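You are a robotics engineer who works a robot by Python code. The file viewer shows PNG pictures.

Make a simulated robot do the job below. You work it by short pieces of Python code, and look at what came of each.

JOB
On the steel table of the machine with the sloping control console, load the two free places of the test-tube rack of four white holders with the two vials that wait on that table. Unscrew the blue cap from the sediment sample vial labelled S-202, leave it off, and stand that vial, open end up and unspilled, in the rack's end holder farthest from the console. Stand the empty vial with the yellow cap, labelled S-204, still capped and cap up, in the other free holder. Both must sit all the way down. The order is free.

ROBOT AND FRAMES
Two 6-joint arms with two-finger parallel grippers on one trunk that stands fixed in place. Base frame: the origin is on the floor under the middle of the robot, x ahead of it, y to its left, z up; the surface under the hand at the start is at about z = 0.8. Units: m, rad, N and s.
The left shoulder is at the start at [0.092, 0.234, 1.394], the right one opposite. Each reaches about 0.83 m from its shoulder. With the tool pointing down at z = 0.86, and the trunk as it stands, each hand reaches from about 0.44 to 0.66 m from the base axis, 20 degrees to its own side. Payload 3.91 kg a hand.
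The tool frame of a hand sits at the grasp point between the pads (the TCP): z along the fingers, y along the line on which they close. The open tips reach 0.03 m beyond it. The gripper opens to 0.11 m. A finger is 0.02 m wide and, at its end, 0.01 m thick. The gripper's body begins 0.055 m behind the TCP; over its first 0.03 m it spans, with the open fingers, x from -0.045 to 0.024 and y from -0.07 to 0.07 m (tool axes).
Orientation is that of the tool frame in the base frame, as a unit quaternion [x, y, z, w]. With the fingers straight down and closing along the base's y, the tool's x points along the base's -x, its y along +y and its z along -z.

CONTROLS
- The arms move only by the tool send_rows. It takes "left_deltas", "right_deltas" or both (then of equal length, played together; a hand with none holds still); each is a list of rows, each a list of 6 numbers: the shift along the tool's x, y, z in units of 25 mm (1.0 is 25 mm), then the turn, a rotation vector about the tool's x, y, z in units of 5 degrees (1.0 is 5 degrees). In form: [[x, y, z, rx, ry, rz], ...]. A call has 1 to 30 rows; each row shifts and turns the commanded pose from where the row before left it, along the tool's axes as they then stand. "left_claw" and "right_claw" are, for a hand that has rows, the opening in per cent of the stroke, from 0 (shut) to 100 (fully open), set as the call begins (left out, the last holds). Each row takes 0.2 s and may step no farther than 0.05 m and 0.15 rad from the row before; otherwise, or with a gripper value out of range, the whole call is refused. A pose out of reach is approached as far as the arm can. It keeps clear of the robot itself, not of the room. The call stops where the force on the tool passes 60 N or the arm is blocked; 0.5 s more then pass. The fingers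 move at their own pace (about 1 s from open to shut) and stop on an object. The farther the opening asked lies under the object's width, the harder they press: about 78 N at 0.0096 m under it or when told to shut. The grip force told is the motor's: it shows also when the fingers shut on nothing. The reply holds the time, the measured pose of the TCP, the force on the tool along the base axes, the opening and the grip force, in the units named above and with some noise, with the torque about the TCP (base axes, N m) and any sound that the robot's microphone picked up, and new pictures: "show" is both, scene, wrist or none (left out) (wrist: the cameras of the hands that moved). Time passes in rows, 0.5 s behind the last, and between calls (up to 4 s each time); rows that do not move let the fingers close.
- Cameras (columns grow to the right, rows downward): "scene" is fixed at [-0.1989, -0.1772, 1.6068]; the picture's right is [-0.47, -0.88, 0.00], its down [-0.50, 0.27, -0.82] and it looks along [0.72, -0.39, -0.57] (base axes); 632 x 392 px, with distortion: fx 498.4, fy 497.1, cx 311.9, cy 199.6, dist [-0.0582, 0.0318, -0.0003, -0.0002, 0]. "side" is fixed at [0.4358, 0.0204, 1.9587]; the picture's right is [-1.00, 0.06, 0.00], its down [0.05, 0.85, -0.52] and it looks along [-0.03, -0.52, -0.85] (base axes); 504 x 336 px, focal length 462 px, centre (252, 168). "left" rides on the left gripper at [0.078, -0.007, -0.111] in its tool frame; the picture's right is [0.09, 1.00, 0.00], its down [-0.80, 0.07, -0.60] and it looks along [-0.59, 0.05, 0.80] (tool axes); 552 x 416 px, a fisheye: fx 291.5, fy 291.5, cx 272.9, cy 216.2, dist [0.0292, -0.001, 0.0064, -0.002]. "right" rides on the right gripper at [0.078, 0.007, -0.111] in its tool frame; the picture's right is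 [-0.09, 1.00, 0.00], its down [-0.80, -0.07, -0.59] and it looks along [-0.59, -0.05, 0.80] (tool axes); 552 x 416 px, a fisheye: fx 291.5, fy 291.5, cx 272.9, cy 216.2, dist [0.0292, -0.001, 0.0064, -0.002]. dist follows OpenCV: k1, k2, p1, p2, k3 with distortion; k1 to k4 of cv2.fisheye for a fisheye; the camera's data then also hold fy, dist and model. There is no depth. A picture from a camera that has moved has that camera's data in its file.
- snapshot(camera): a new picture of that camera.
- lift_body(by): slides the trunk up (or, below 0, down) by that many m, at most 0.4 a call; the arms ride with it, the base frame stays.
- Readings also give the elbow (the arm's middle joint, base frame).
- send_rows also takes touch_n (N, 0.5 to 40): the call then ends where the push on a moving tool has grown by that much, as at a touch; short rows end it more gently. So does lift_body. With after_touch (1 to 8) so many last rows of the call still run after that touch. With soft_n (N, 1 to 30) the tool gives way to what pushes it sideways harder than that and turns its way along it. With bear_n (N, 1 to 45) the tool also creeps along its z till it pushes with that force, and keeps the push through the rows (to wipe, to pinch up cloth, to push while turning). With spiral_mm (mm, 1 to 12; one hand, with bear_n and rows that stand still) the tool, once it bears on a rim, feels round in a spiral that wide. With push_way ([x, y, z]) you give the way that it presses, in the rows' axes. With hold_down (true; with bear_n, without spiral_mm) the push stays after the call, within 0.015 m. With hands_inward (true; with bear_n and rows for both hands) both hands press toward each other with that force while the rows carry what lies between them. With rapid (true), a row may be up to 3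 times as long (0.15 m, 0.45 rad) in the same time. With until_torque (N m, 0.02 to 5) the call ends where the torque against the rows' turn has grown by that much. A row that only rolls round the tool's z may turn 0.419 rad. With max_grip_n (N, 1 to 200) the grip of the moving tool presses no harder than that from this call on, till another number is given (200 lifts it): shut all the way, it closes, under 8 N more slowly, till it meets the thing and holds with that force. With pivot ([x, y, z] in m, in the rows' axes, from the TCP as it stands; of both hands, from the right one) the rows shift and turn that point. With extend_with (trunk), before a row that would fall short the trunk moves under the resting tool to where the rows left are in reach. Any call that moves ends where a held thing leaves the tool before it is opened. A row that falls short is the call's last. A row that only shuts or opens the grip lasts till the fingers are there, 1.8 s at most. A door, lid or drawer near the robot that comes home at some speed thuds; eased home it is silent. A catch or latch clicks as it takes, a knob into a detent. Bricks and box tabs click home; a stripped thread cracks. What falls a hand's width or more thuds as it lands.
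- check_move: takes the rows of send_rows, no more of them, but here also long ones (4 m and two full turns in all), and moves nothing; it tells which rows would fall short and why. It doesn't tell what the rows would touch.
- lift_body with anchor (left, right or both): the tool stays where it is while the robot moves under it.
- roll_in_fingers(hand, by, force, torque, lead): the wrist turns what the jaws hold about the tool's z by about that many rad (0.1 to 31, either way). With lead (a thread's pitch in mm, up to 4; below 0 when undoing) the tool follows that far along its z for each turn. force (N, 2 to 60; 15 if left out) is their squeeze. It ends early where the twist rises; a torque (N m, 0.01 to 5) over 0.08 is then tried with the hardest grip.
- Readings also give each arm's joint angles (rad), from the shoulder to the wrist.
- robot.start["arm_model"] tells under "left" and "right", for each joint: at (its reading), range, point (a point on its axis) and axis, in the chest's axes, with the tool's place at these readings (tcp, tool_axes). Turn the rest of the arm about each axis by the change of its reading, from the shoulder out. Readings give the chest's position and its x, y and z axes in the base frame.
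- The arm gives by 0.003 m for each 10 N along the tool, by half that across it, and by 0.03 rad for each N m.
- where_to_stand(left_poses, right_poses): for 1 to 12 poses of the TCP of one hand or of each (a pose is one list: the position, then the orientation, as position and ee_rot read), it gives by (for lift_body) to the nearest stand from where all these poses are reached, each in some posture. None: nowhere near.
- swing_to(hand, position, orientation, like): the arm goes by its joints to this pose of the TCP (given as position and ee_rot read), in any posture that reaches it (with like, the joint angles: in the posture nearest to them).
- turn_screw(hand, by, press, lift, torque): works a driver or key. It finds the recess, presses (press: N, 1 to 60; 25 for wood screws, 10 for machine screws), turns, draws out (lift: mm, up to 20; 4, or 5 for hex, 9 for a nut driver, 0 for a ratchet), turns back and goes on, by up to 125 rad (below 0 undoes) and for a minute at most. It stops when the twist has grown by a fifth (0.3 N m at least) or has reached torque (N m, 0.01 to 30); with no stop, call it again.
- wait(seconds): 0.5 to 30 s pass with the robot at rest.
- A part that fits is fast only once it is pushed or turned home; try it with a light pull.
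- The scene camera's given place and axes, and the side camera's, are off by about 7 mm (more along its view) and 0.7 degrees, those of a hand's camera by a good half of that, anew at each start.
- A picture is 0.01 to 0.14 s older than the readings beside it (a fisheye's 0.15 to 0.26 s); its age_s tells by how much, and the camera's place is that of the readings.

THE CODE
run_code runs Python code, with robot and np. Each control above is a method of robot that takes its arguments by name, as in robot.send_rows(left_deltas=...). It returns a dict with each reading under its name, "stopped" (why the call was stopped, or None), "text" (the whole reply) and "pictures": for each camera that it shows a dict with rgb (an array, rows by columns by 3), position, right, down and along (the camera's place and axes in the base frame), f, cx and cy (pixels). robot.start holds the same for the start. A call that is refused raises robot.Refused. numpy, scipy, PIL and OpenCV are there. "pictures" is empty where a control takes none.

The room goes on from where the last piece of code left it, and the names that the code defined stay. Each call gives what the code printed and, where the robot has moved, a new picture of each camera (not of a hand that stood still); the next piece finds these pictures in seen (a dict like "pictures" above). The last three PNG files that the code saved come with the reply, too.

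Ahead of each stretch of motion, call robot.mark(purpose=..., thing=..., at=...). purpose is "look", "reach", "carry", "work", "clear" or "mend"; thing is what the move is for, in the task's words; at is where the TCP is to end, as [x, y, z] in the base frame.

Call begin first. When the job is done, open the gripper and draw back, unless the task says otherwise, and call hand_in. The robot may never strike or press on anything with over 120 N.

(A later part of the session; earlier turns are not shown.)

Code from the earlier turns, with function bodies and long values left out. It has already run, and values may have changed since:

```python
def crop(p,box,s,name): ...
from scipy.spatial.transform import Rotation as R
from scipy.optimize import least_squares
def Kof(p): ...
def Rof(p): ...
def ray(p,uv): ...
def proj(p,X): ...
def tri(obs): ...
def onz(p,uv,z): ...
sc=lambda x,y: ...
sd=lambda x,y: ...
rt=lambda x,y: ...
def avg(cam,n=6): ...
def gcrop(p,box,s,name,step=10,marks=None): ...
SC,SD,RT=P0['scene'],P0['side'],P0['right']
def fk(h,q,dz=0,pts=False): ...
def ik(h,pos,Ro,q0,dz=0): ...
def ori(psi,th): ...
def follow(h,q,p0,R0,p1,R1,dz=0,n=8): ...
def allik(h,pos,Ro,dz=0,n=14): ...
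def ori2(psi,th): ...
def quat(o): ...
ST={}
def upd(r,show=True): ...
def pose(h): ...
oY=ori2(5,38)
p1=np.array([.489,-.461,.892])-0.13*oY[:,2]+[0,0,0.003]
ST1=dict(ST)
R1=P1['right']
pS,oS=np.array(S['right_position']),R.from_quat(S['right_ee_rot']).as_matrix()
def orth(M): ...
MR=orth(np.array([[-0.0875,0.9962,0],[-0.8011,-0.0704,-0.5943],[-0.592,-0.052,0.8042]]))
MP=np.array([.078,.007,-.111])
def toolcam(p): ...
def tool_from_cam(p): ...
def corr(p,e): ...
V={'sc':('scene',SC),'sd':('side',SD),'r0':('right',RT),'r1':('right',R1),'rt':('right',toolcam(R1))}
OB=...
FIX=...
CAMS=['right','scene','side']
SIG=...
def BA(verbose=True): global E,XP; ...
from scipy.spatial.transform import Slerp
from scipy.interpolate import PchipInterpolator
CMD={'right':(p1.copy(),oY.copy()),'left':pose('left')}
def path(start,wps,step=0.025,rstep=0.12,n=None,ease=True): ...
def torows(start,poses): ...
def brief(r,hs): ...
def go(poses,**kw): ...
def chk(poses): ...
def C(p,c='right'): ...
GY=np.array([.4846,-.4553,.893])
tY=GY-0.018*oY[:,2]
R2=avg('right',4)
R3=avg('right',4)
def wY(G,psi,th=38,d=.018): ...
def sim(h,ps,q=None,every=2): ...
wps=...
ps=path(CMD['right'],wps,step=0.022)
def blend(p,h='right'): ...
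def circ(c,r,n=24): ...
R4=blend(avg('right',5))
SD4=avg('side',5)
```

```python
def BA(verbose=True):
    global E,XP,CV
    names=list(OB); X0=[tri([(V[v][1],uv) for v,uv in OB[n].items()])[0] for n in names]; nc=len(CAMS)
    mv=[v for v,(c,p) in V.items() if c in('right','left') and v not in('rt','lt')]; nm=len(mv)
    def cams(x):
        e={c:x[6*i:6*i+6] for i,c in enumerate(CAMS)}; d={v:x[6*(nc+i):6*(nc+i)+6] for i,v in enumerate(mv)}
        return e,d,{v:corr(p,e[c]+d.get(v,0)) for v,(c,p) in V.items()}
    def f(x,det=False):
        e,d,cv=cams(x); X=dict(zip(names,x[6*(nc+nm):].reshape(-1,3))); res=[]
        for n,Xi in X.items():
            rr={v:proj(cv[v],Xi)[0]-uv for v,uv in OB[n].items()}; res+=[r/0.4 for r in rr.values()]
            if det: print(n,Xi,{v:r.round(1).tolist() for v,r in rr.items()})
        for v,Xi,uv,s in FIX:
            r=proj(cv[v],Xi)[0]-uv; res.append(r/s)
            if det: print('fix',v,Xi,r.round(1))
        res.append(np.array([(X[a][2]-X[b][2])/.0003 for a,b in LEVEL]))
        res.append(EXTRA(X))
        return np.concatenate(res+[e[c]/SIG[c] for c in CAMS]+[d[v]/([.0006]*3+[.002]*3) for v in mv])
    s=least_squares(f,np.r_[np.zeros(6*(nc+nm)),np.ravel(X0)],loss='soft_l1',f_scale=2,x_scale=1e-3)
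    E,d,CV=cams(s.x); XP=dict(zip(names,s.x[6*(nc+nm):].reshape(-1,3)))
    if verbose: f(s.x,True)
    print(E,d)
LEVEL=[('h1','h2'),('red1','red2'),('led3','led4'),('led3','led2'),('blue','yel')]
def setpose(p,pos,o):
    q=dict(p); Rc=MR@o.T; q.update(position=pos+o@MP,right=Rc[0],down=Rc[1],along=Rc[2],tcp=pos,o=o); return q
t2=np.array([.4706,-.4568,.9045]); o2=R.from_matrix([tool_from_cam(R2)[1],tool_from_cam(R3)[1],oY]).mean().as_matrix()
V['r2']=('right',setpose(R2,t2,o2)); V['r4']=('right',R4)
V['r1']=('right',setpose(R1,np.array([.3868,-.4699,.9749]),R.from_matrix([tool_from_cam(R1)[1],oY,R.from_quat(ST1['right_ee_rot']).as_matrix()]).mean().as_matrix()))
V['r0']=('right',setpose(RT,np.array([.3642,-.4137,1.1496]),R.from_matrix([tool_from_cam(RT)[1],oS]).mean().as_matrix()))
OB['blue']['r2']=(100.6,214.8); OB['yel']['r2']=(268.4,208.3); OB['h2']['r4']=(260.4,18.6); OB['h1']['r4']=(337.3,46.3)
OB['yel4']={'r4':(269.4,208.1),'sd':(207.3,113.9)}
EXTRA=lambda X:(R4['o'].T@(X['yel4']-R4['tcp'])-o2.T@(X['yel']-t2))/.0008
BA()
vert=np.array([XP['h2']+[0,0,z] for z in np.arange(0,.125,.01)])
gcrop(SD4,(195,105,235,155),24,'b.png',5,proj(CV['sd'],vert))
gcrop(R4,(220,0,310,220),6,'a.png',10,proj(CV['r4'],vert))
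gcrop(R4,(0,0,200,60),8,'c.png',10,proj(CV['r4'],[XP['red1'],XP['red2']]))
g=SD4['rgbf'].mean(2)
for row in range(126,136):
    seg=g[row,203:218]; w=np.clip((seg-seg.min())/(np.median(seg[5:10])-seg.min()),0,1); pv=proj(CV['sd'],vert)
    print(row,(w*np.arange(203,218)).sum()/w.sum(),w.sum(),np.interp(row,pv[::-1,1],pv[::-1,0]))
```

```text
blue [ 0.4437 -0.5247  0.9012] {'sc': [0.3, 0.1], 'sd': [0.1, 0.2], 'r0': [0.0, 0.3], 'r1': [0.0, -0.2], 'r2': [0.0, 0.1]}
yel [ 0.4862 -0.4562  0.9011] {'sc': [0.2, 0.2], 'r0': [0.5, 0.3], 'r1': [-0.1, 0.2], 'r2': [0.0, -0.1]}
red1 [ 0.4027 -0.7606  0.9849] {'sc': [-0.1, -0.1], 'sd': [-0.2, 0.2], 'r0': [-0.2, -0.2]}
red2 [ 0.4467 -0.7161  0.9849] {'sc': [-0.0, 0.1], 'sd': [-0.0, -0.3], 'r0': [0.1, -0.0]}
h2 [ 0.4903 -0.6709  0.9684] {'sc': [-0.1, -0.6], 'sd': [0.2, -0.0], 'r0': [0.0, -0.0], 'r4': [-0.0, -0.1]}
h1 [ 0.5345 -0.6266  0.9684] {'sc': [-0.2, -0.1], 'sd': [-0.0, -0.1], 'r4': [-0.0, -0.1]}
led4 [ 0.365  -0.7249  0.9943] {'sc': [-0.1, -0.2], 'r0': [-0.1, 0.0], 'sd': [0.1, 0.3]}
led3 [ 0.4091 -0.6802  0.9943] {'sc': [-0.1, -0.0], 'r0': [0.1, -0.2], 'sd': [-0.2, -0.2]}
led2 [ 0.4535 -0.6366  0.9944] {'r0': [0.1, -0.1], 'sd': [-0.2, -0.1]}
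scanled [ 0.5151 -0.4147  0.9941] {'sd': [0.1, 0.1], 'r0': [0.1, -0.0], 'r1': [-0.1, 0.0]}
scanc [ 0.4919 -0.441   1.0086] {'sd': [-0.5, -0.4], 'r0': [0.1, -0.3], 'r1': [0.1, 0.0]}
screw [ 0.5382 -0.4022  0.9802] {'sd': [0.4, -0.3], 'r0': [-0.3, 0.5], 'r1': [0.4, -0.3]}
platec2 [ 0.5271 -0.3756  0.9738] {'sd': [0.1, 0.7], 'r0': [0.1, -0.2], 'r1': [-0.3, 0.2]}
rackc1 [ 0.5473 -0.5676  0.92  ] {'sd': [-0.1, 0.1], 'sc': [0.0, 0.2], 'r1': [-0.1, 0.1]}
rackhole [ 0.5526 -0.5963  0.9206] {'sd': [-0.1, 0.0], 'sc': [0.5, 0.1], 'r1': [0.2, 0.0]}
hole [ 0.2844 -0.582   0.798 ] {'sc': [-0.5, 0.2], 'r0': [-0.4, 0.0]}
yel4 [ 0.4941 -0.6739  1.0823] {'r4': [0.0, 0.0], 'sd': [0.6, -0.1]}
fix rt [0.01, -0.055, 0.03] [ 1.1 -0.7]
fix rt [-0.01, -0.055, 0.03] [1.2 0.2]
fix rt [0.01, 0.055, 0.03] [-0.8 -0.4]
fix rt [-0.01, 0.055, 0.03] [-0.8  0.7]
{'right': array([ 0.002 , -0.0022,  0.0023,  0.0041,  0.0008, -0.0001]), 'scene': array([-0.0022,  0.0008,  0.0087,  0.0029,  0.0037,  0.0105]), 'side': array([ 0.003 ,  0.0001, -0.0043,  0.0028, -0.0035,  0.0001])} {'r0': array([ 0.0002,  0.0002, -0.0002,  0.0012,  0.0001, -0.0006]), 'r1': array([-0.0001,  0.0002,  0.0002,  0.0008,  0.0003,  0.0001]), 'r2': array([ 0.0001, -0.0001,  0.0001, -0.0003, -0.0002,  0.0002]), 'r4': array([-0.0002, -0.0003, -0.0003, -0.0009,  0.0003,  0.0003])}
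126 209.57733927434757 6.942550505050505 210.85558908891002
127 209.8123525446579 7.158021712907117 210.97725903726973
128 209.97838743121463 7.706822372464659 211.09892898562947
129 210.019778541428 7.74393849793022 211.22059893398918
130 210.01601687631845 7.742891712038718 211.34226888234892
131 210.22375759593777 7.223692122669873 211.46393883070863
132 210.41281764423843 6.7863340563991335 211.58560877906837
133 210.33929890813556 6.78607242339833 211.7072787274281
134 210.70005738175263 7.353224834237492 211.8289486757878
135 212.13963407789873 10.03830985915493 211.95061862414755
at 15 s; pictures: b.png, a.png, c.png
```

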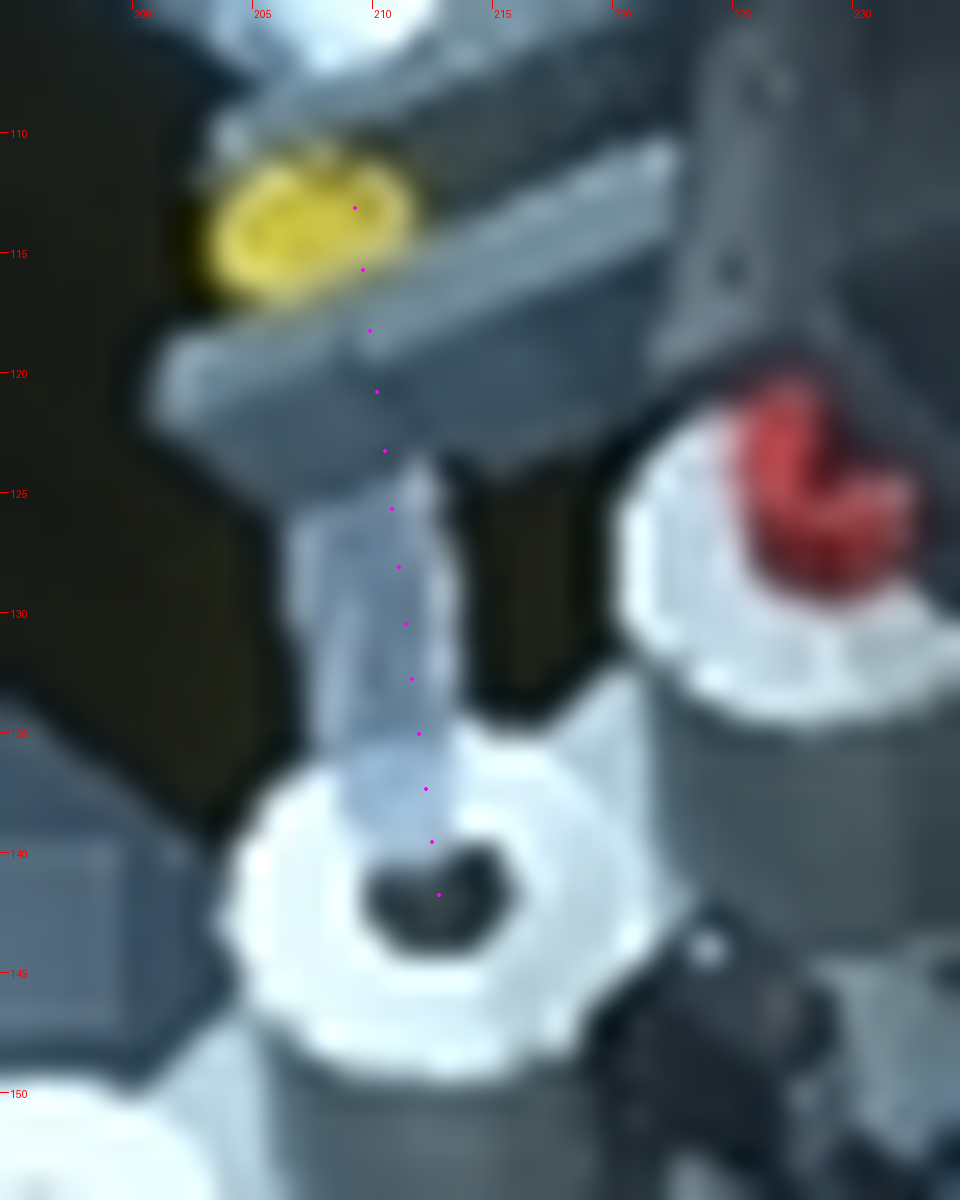

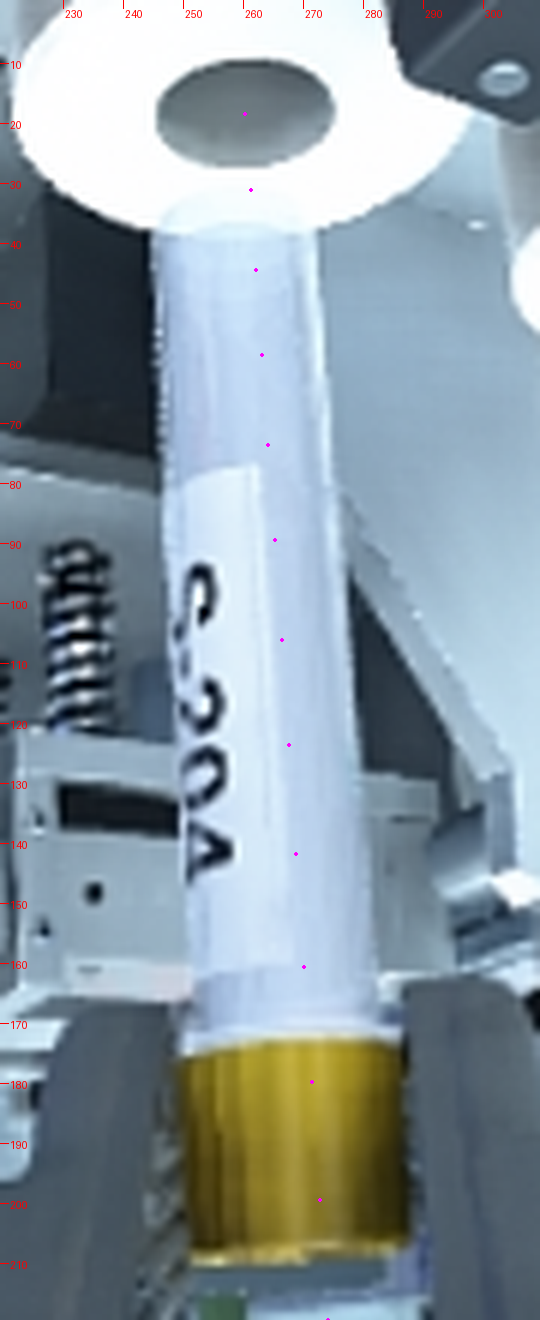

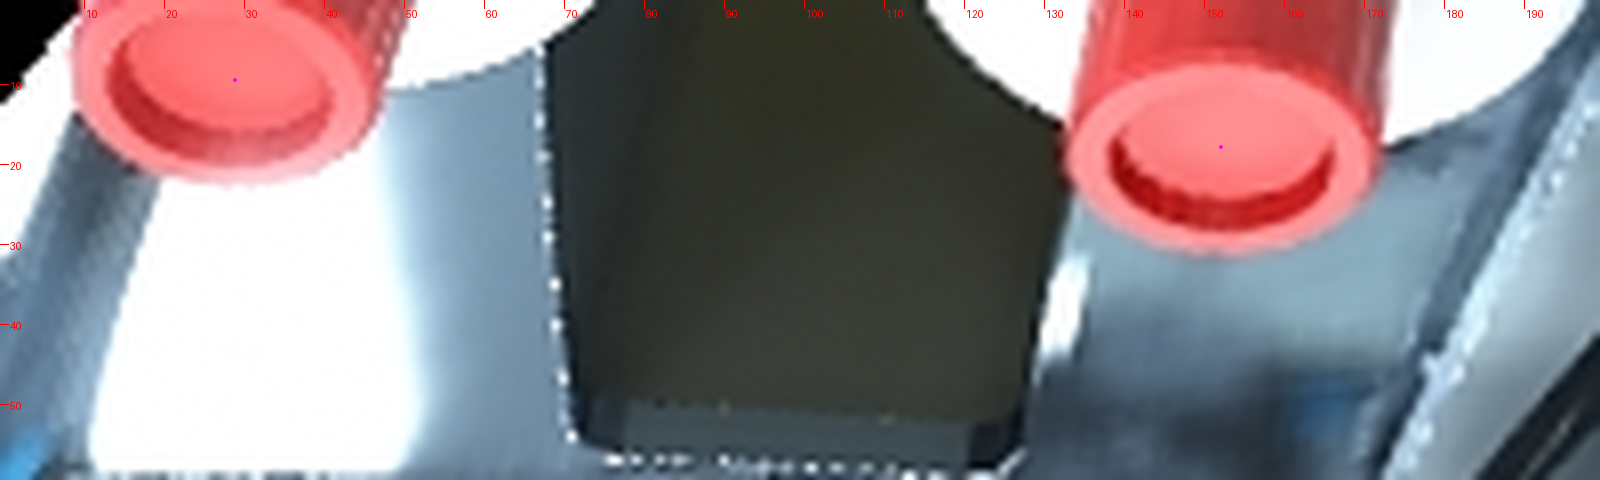

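```python
def rel(h,d,**k): return path(CMD[h],[(CMD[h][0]+np.array(d),CMD[h][1])],**k)
r=go({'right':rel('right',[-.0033,.0026,-.010],n=3)})
R5=blend(avg('right',5)); SD5=avg('side',5)
gcrop(R5,(215,0,305,90),12,'a.png',10,proj(C(R5),vert))
gcrop(SD5,(195,105,235,155),20,'b.png',5,proj(CV['sd'],vert))
g=SD5['rgbf'].mean(2)
for row in range(129,135):
    seg=g[row,204:219]; w=np.clip((seg-seg.min())/(np.median(seg[5:10])-seg.min()),0,1); pv=proj(CV['sd'],vert)
    print(row,(w*np.arange(204,219)).sum()/w.sum(),w.sum(),np.interp(row,pv[::-1,1],pv[::-1,0]))
```

```text
t 16.2 stopped None
right [0.4745, -0.669, 1.0768] cmd [ 0.4746 -0.6673  1.0761] rot err deg [-0.03  0.21 -0.11] F [-0.1, -0.4, 0.2] T [0.03, -0.01, 0.02] w 0.019 g 22.9 q [-0.222, 1.239, 0.0, 1.426, 1.314, -0.407, -0.049]
  > right joints allow a turn about the tool's z of: [2.967, -2.967]
cam [ 0.4744 -0.6667  1.0772] read [ 0.4745 -0.669   1.0768] cmd [ 0.4746 -0.6673  1.0761]
129 211.53166864121025 6.989171974522293 211.22059893398918
130 211.70060433103913 7.4555694618272845 211.34226888234892
131 211.86876598465474 7.690227412415488 211.46393883070863
132 211.85988772040798 7.688145896656536 211.58560877906837
133 211.81924413874714 8.019572953736654 211.7072787274281
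134 212.60519698239733 7.895433487756453 211.8289486757878
at 16 s; pictures: scene, right, side, a.png, b.png
```

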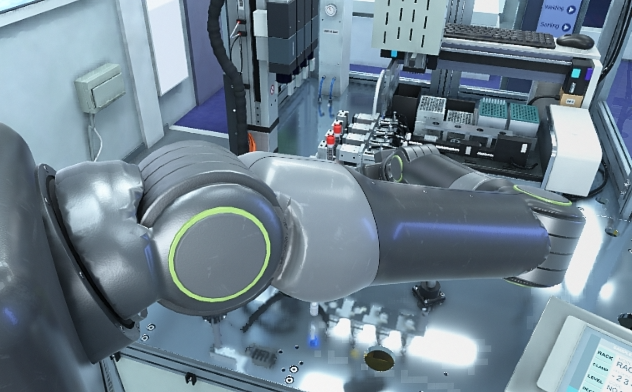

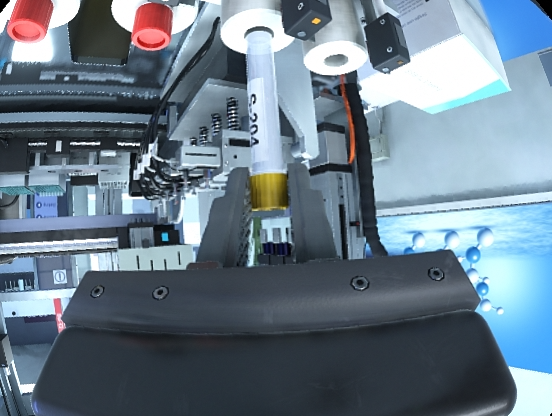

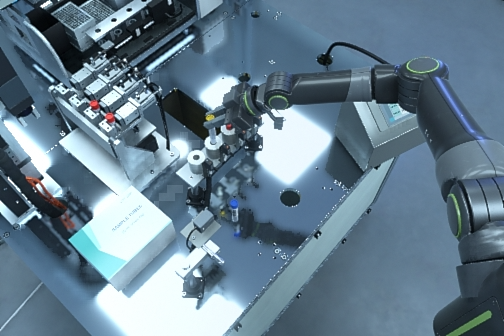

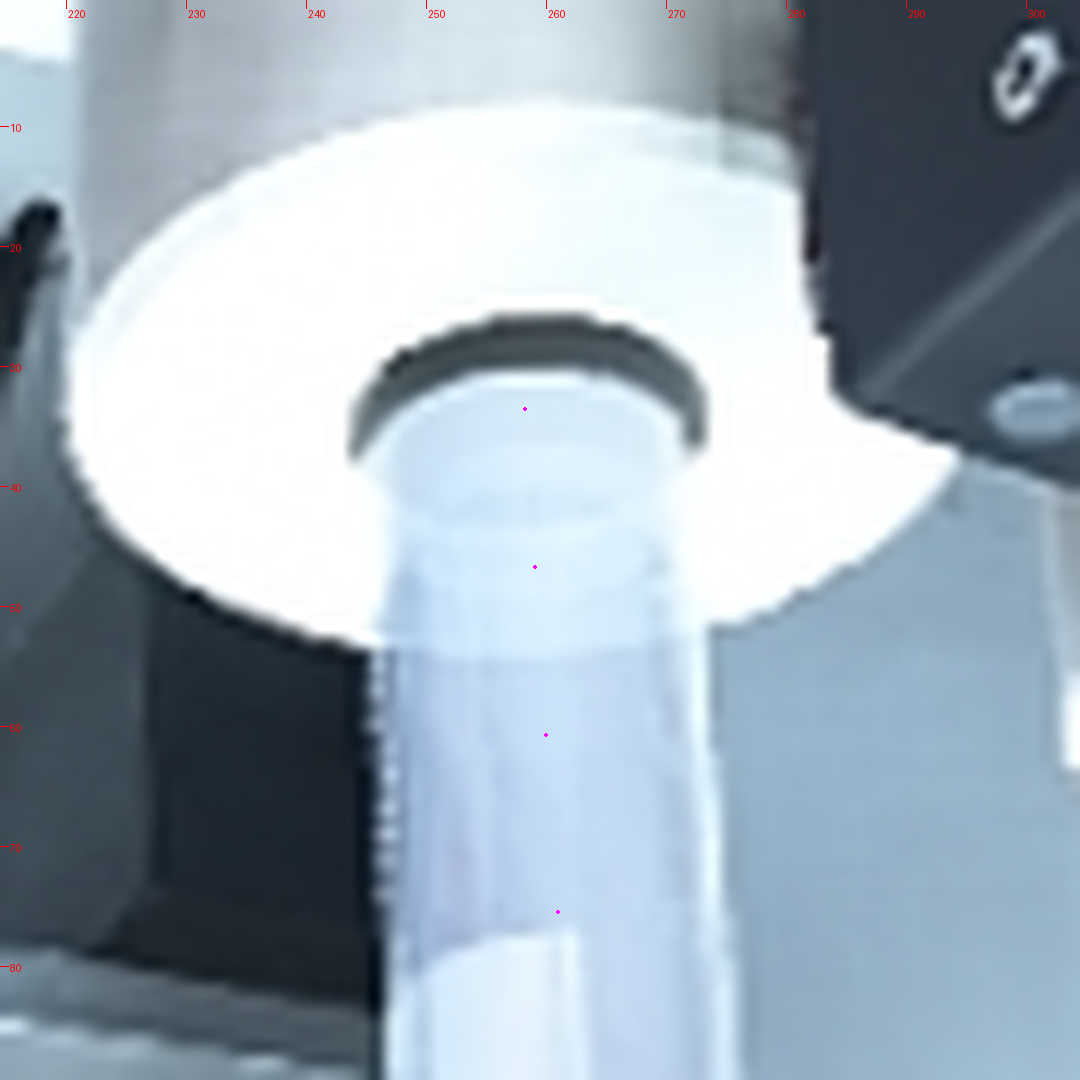

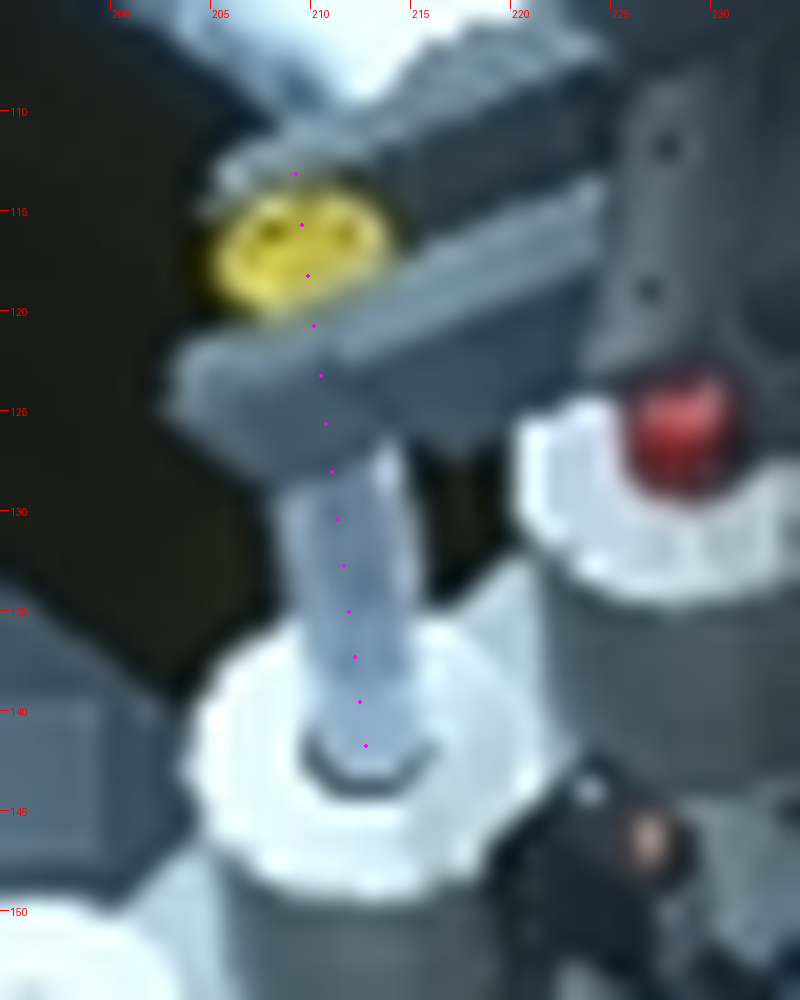

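```python
Y_in=CMD['right']
r=go({'right':rel('right',[0.0002,0,-.069],n=23,ease=False)},touch_n=4)
R6=blend(avg('right',4)); SD6=avg('side',4)
gcrop(R6,(170,20,400,250),5,'a.png',10,proj(C(R6),vert))
```

```text
t 17.4 stopped stopped in row 4 (right hand): the force on the tool changed by as much as was asked; the commanded pose now lies on the row's line, as far along as the tool got
right [0.475, -0.6678, 1.071] cmd [ 0.475  -0.6678  1.071 ] rot err deg [0. 0. 0.] F [-0.3, -0.2, 0.6] T [0.0, 0.0, 0.04] w 0.019 g 23.2 q [-0.216, 1.227, 0.0, 1.421, 1.311, -0.408, -0.058]
  > right joints allow a turn about the tool's z of: [2.967, -2.793]
  > stopped in row 4 (right hand): the force on the tool changed by as much as was asked; the commanded pose now lies on the row's line, as far along as the tool got
cam [ 0.4748 -0.668   1.0733] read [ 0.475  -0.6678  1.071 ] cmd [ 0.475  -0.6678  1.071 ]
at 17 s; pictures: scene, right, side, a.png
```

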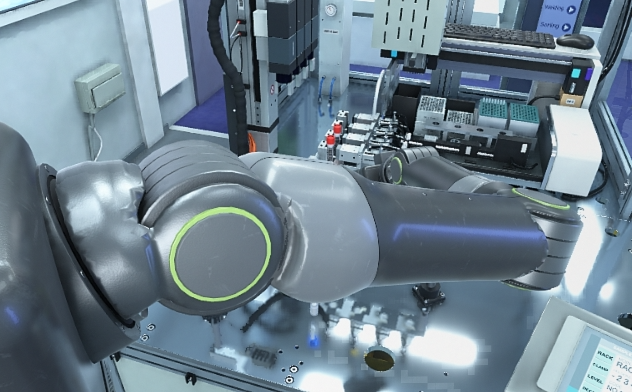

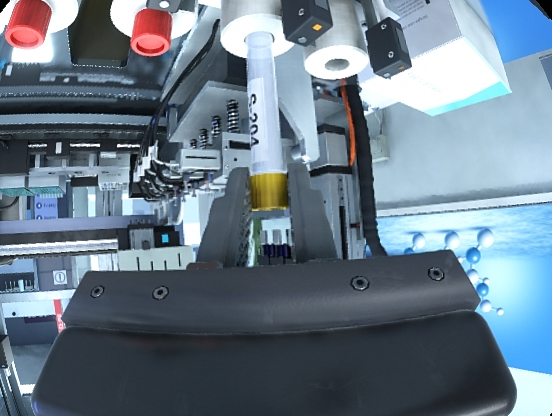

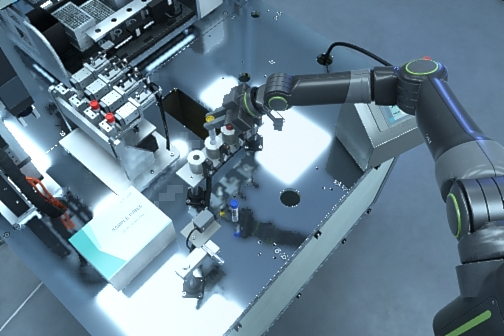

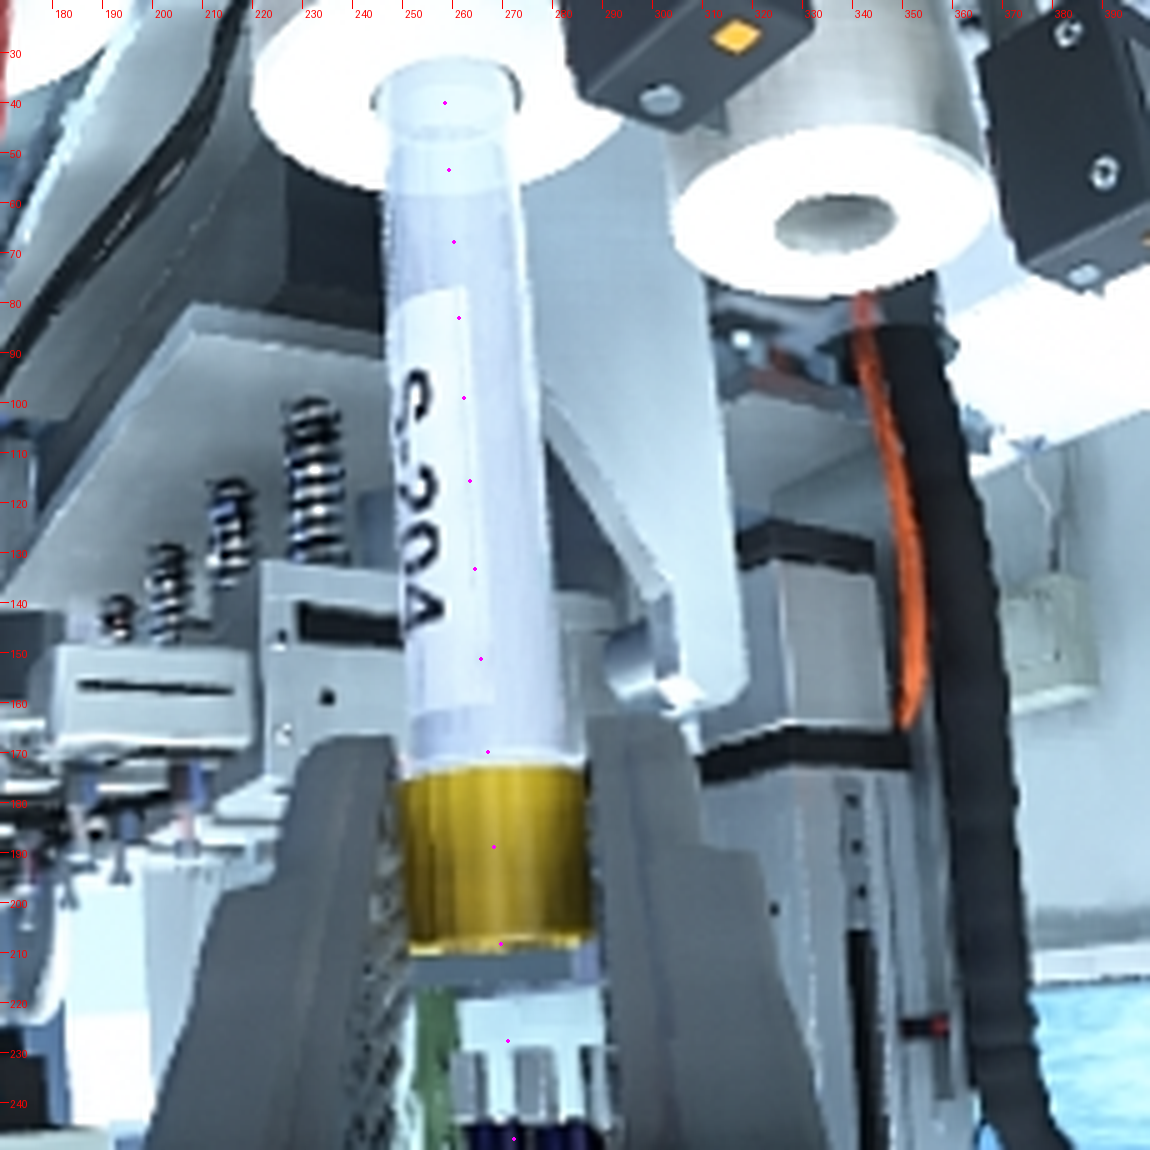

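```python
def enh(p,lo=120):
    q=dict(p); q['rgb']=np.clip((p['rgbf']-lo)/(255-lo)*255,0,255).astype(np.uint8); return q
R6b=avg('right',8); SD6=avg('side',8)
gcrop(enh(R6b),(235,20,285,60),24,'a.png',5)
gcrop(enh(R5),(235,20,285,60),24,'b.png',5)
gcrop(SD6,(200,128,226,152),36,'c.png',5)
```

```text
at 17 s; pictures: a.png, b.png, c.png
```

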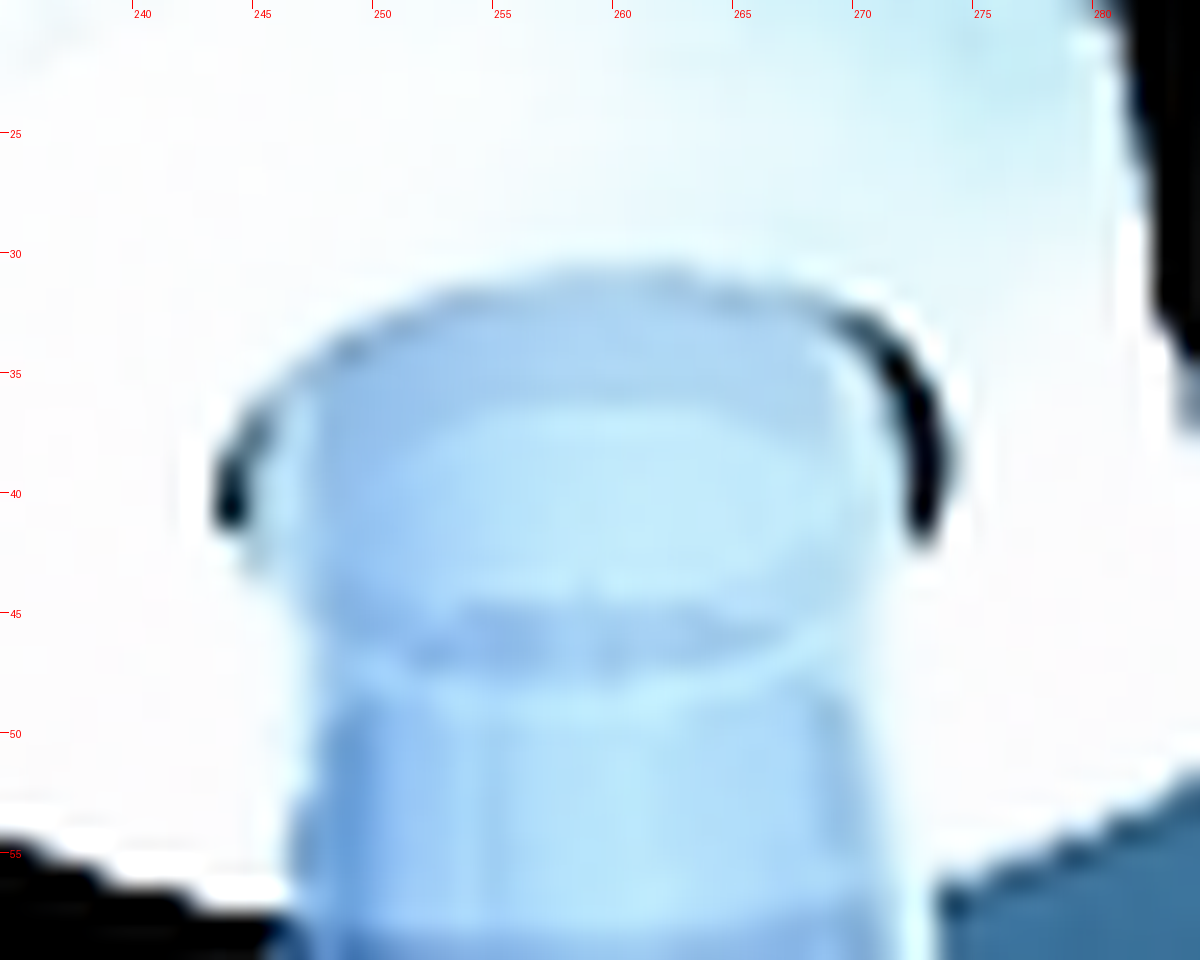

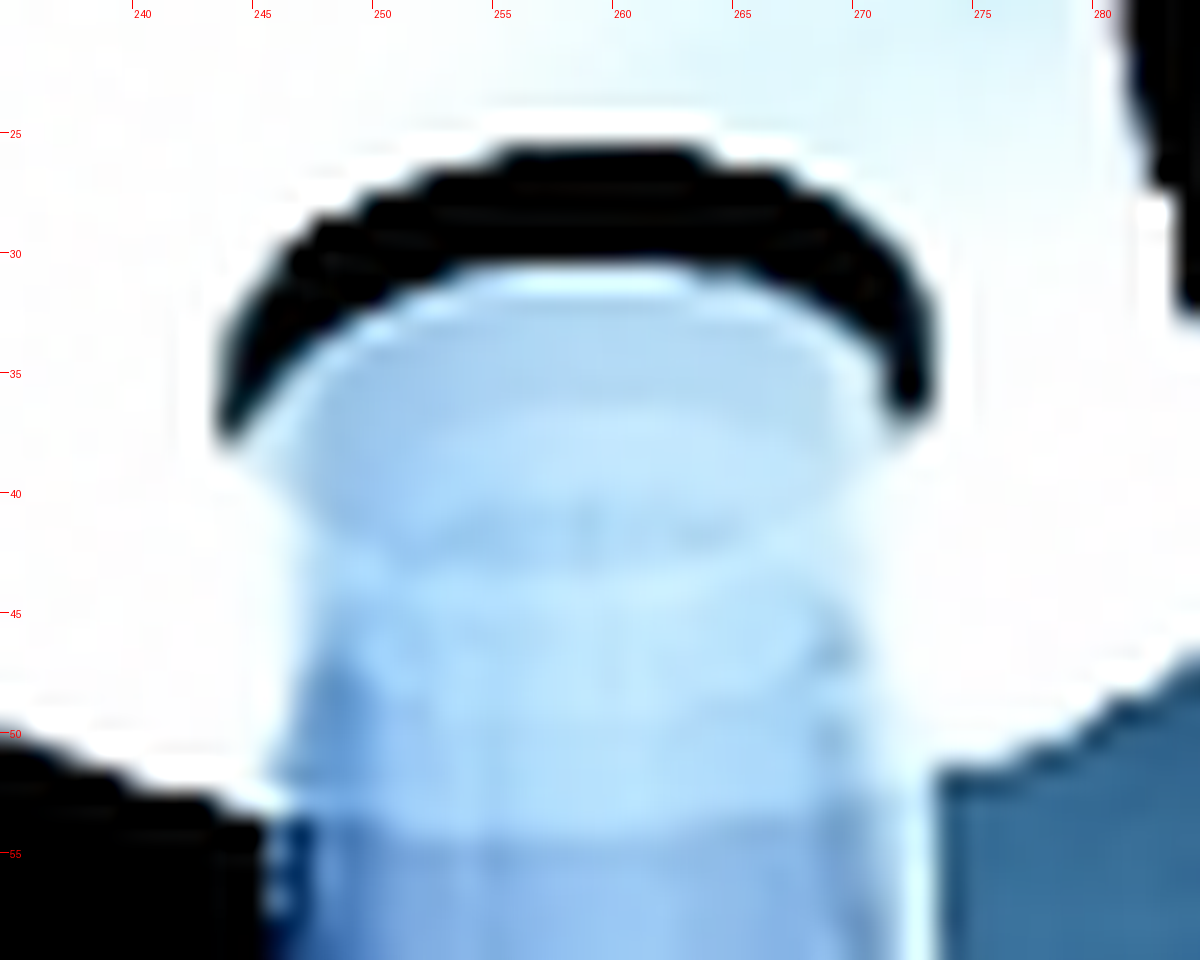

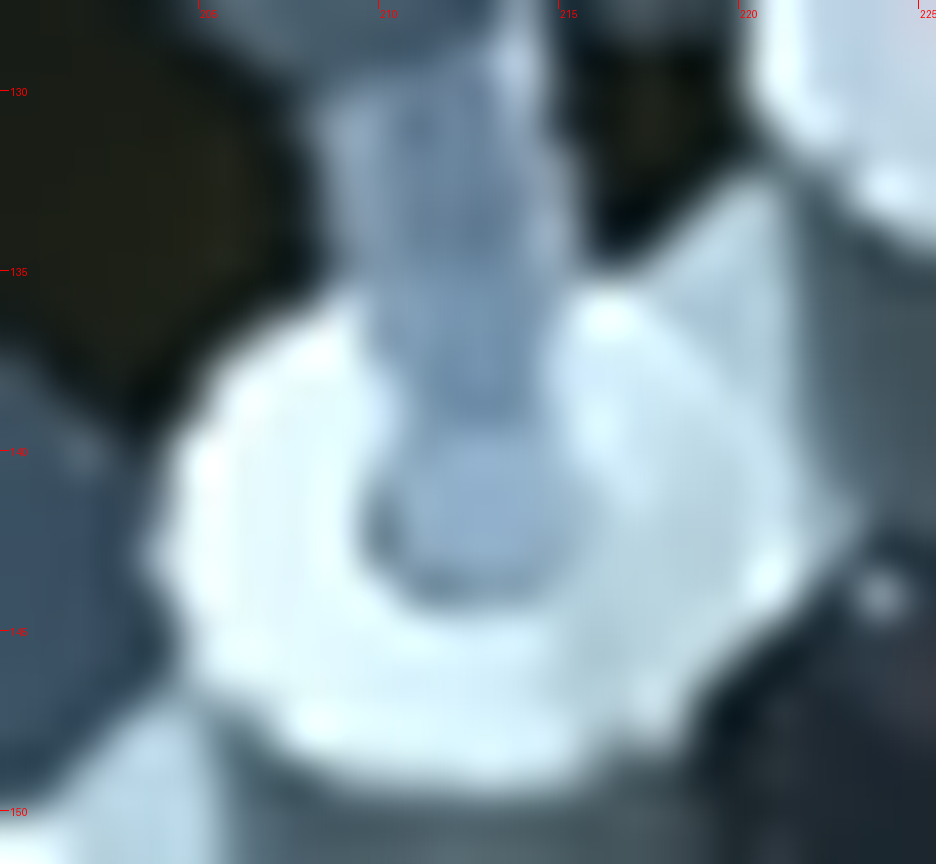

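```python
CMD['right']=(np.r_[Y_in[0][:2],1.072],Y_in[1])
a=CMD['right'][0]+[.0011,-.0000,.0004]; o=Y_in[1]
ps=[(a,o),(a,o)]+[(a-[0,0,z],o) for z in [.001,.003,.005]+list(np.arange(.008,.067,.003))]
Y_in2=(a,o)
r=go({'right':ps},touch_n=4)
R7=blend(avg('right',4))
gcrop(R7,(170,20,400,250),5,'a.png',10,proj(C(R7),vert))
```

```text
t 22.8 stopped None
right [0.4746, -0.6676, 1.0085] cmd [ 0.4757 -0.6673  1.0074] rot err deg [-0.23  0.33 -0.21] F [0.2, -1.4, 0.8] T [-0.03, 0.0, -0.02] w 0.019 g 22.8 q [-0.136, 1.051, 0.0, 1.272, 1.351, -0.403, -0.305]
  > right joints allow a turn about the tool's z of: [3.316, -2.618]
cam [ 0.4736 -0.6668  1.0088] read [ 0.4746 -0.6676  1.0085] cmd [ 0.4757 -0.6673  1.0074]
at 23 s; pictures: scene, right, side, a.png
```

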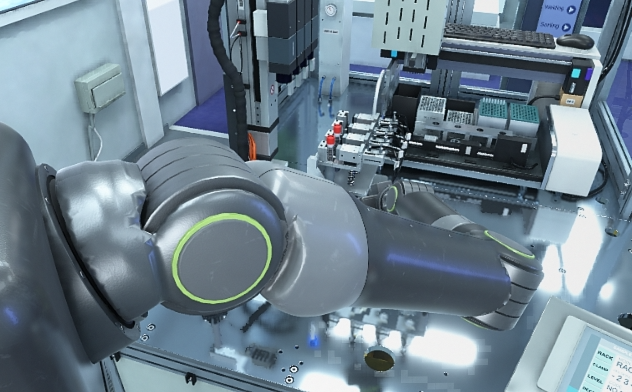

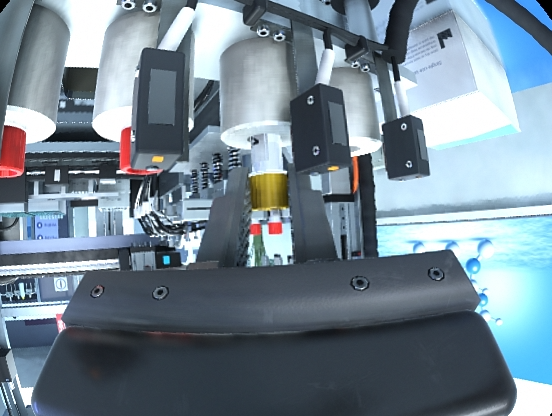

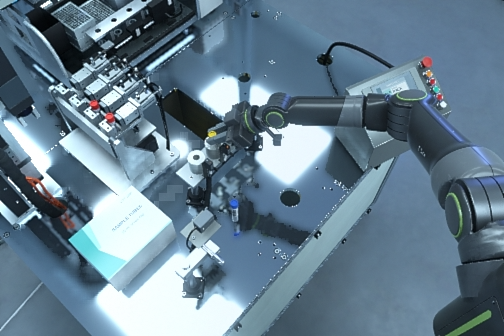

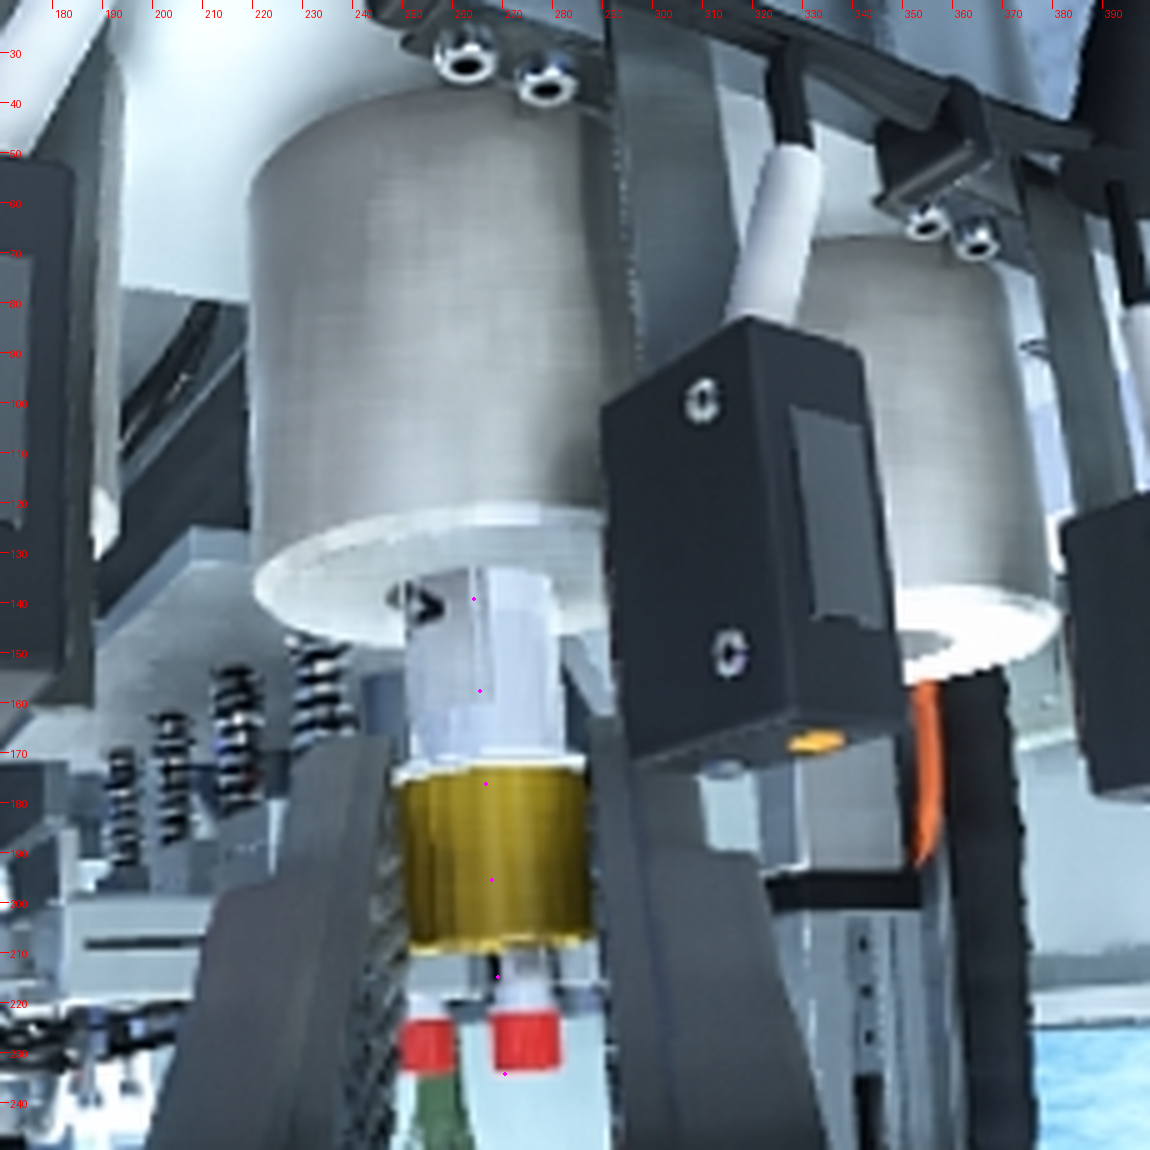

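```python
gcrop(R1,(0,110,180,270),7,'a.png',10,proj(CV['r1'],[XP['red2']-[0,0,z] for z in (0,.075,.102)]+[XP['h2']-[0,0,z] for z in (0,.048,.084)]))
gcrop(R6,(270,0,420,90),10,'b.png')
gcrop(R7,(270,80,440,200),9,'c.png')
print('corner1',tri([(CV['r4'],(286.7,12.5)),(C(R7),(295.7,173))]))
print('led',tri([(C(R6),(317,26.5)),(C(R7),(333,167.5))]))
print('btn',tri([(C(R6),(301.5,39)),(C(R7),(314.5,173))]))
```

```text
corner1 (array([ 0.4607, -0.6514,  0.9933]), [0.1, 0.1])
led (array([ 0.4539, -0.636 ,  0.9937]), [0.2, 0.2])
btn (array([ 0.4615, -0.6438,  0.9939]), [0.1, 0.1])
at 23 s; pictures: a.png, b.png, c.png
```

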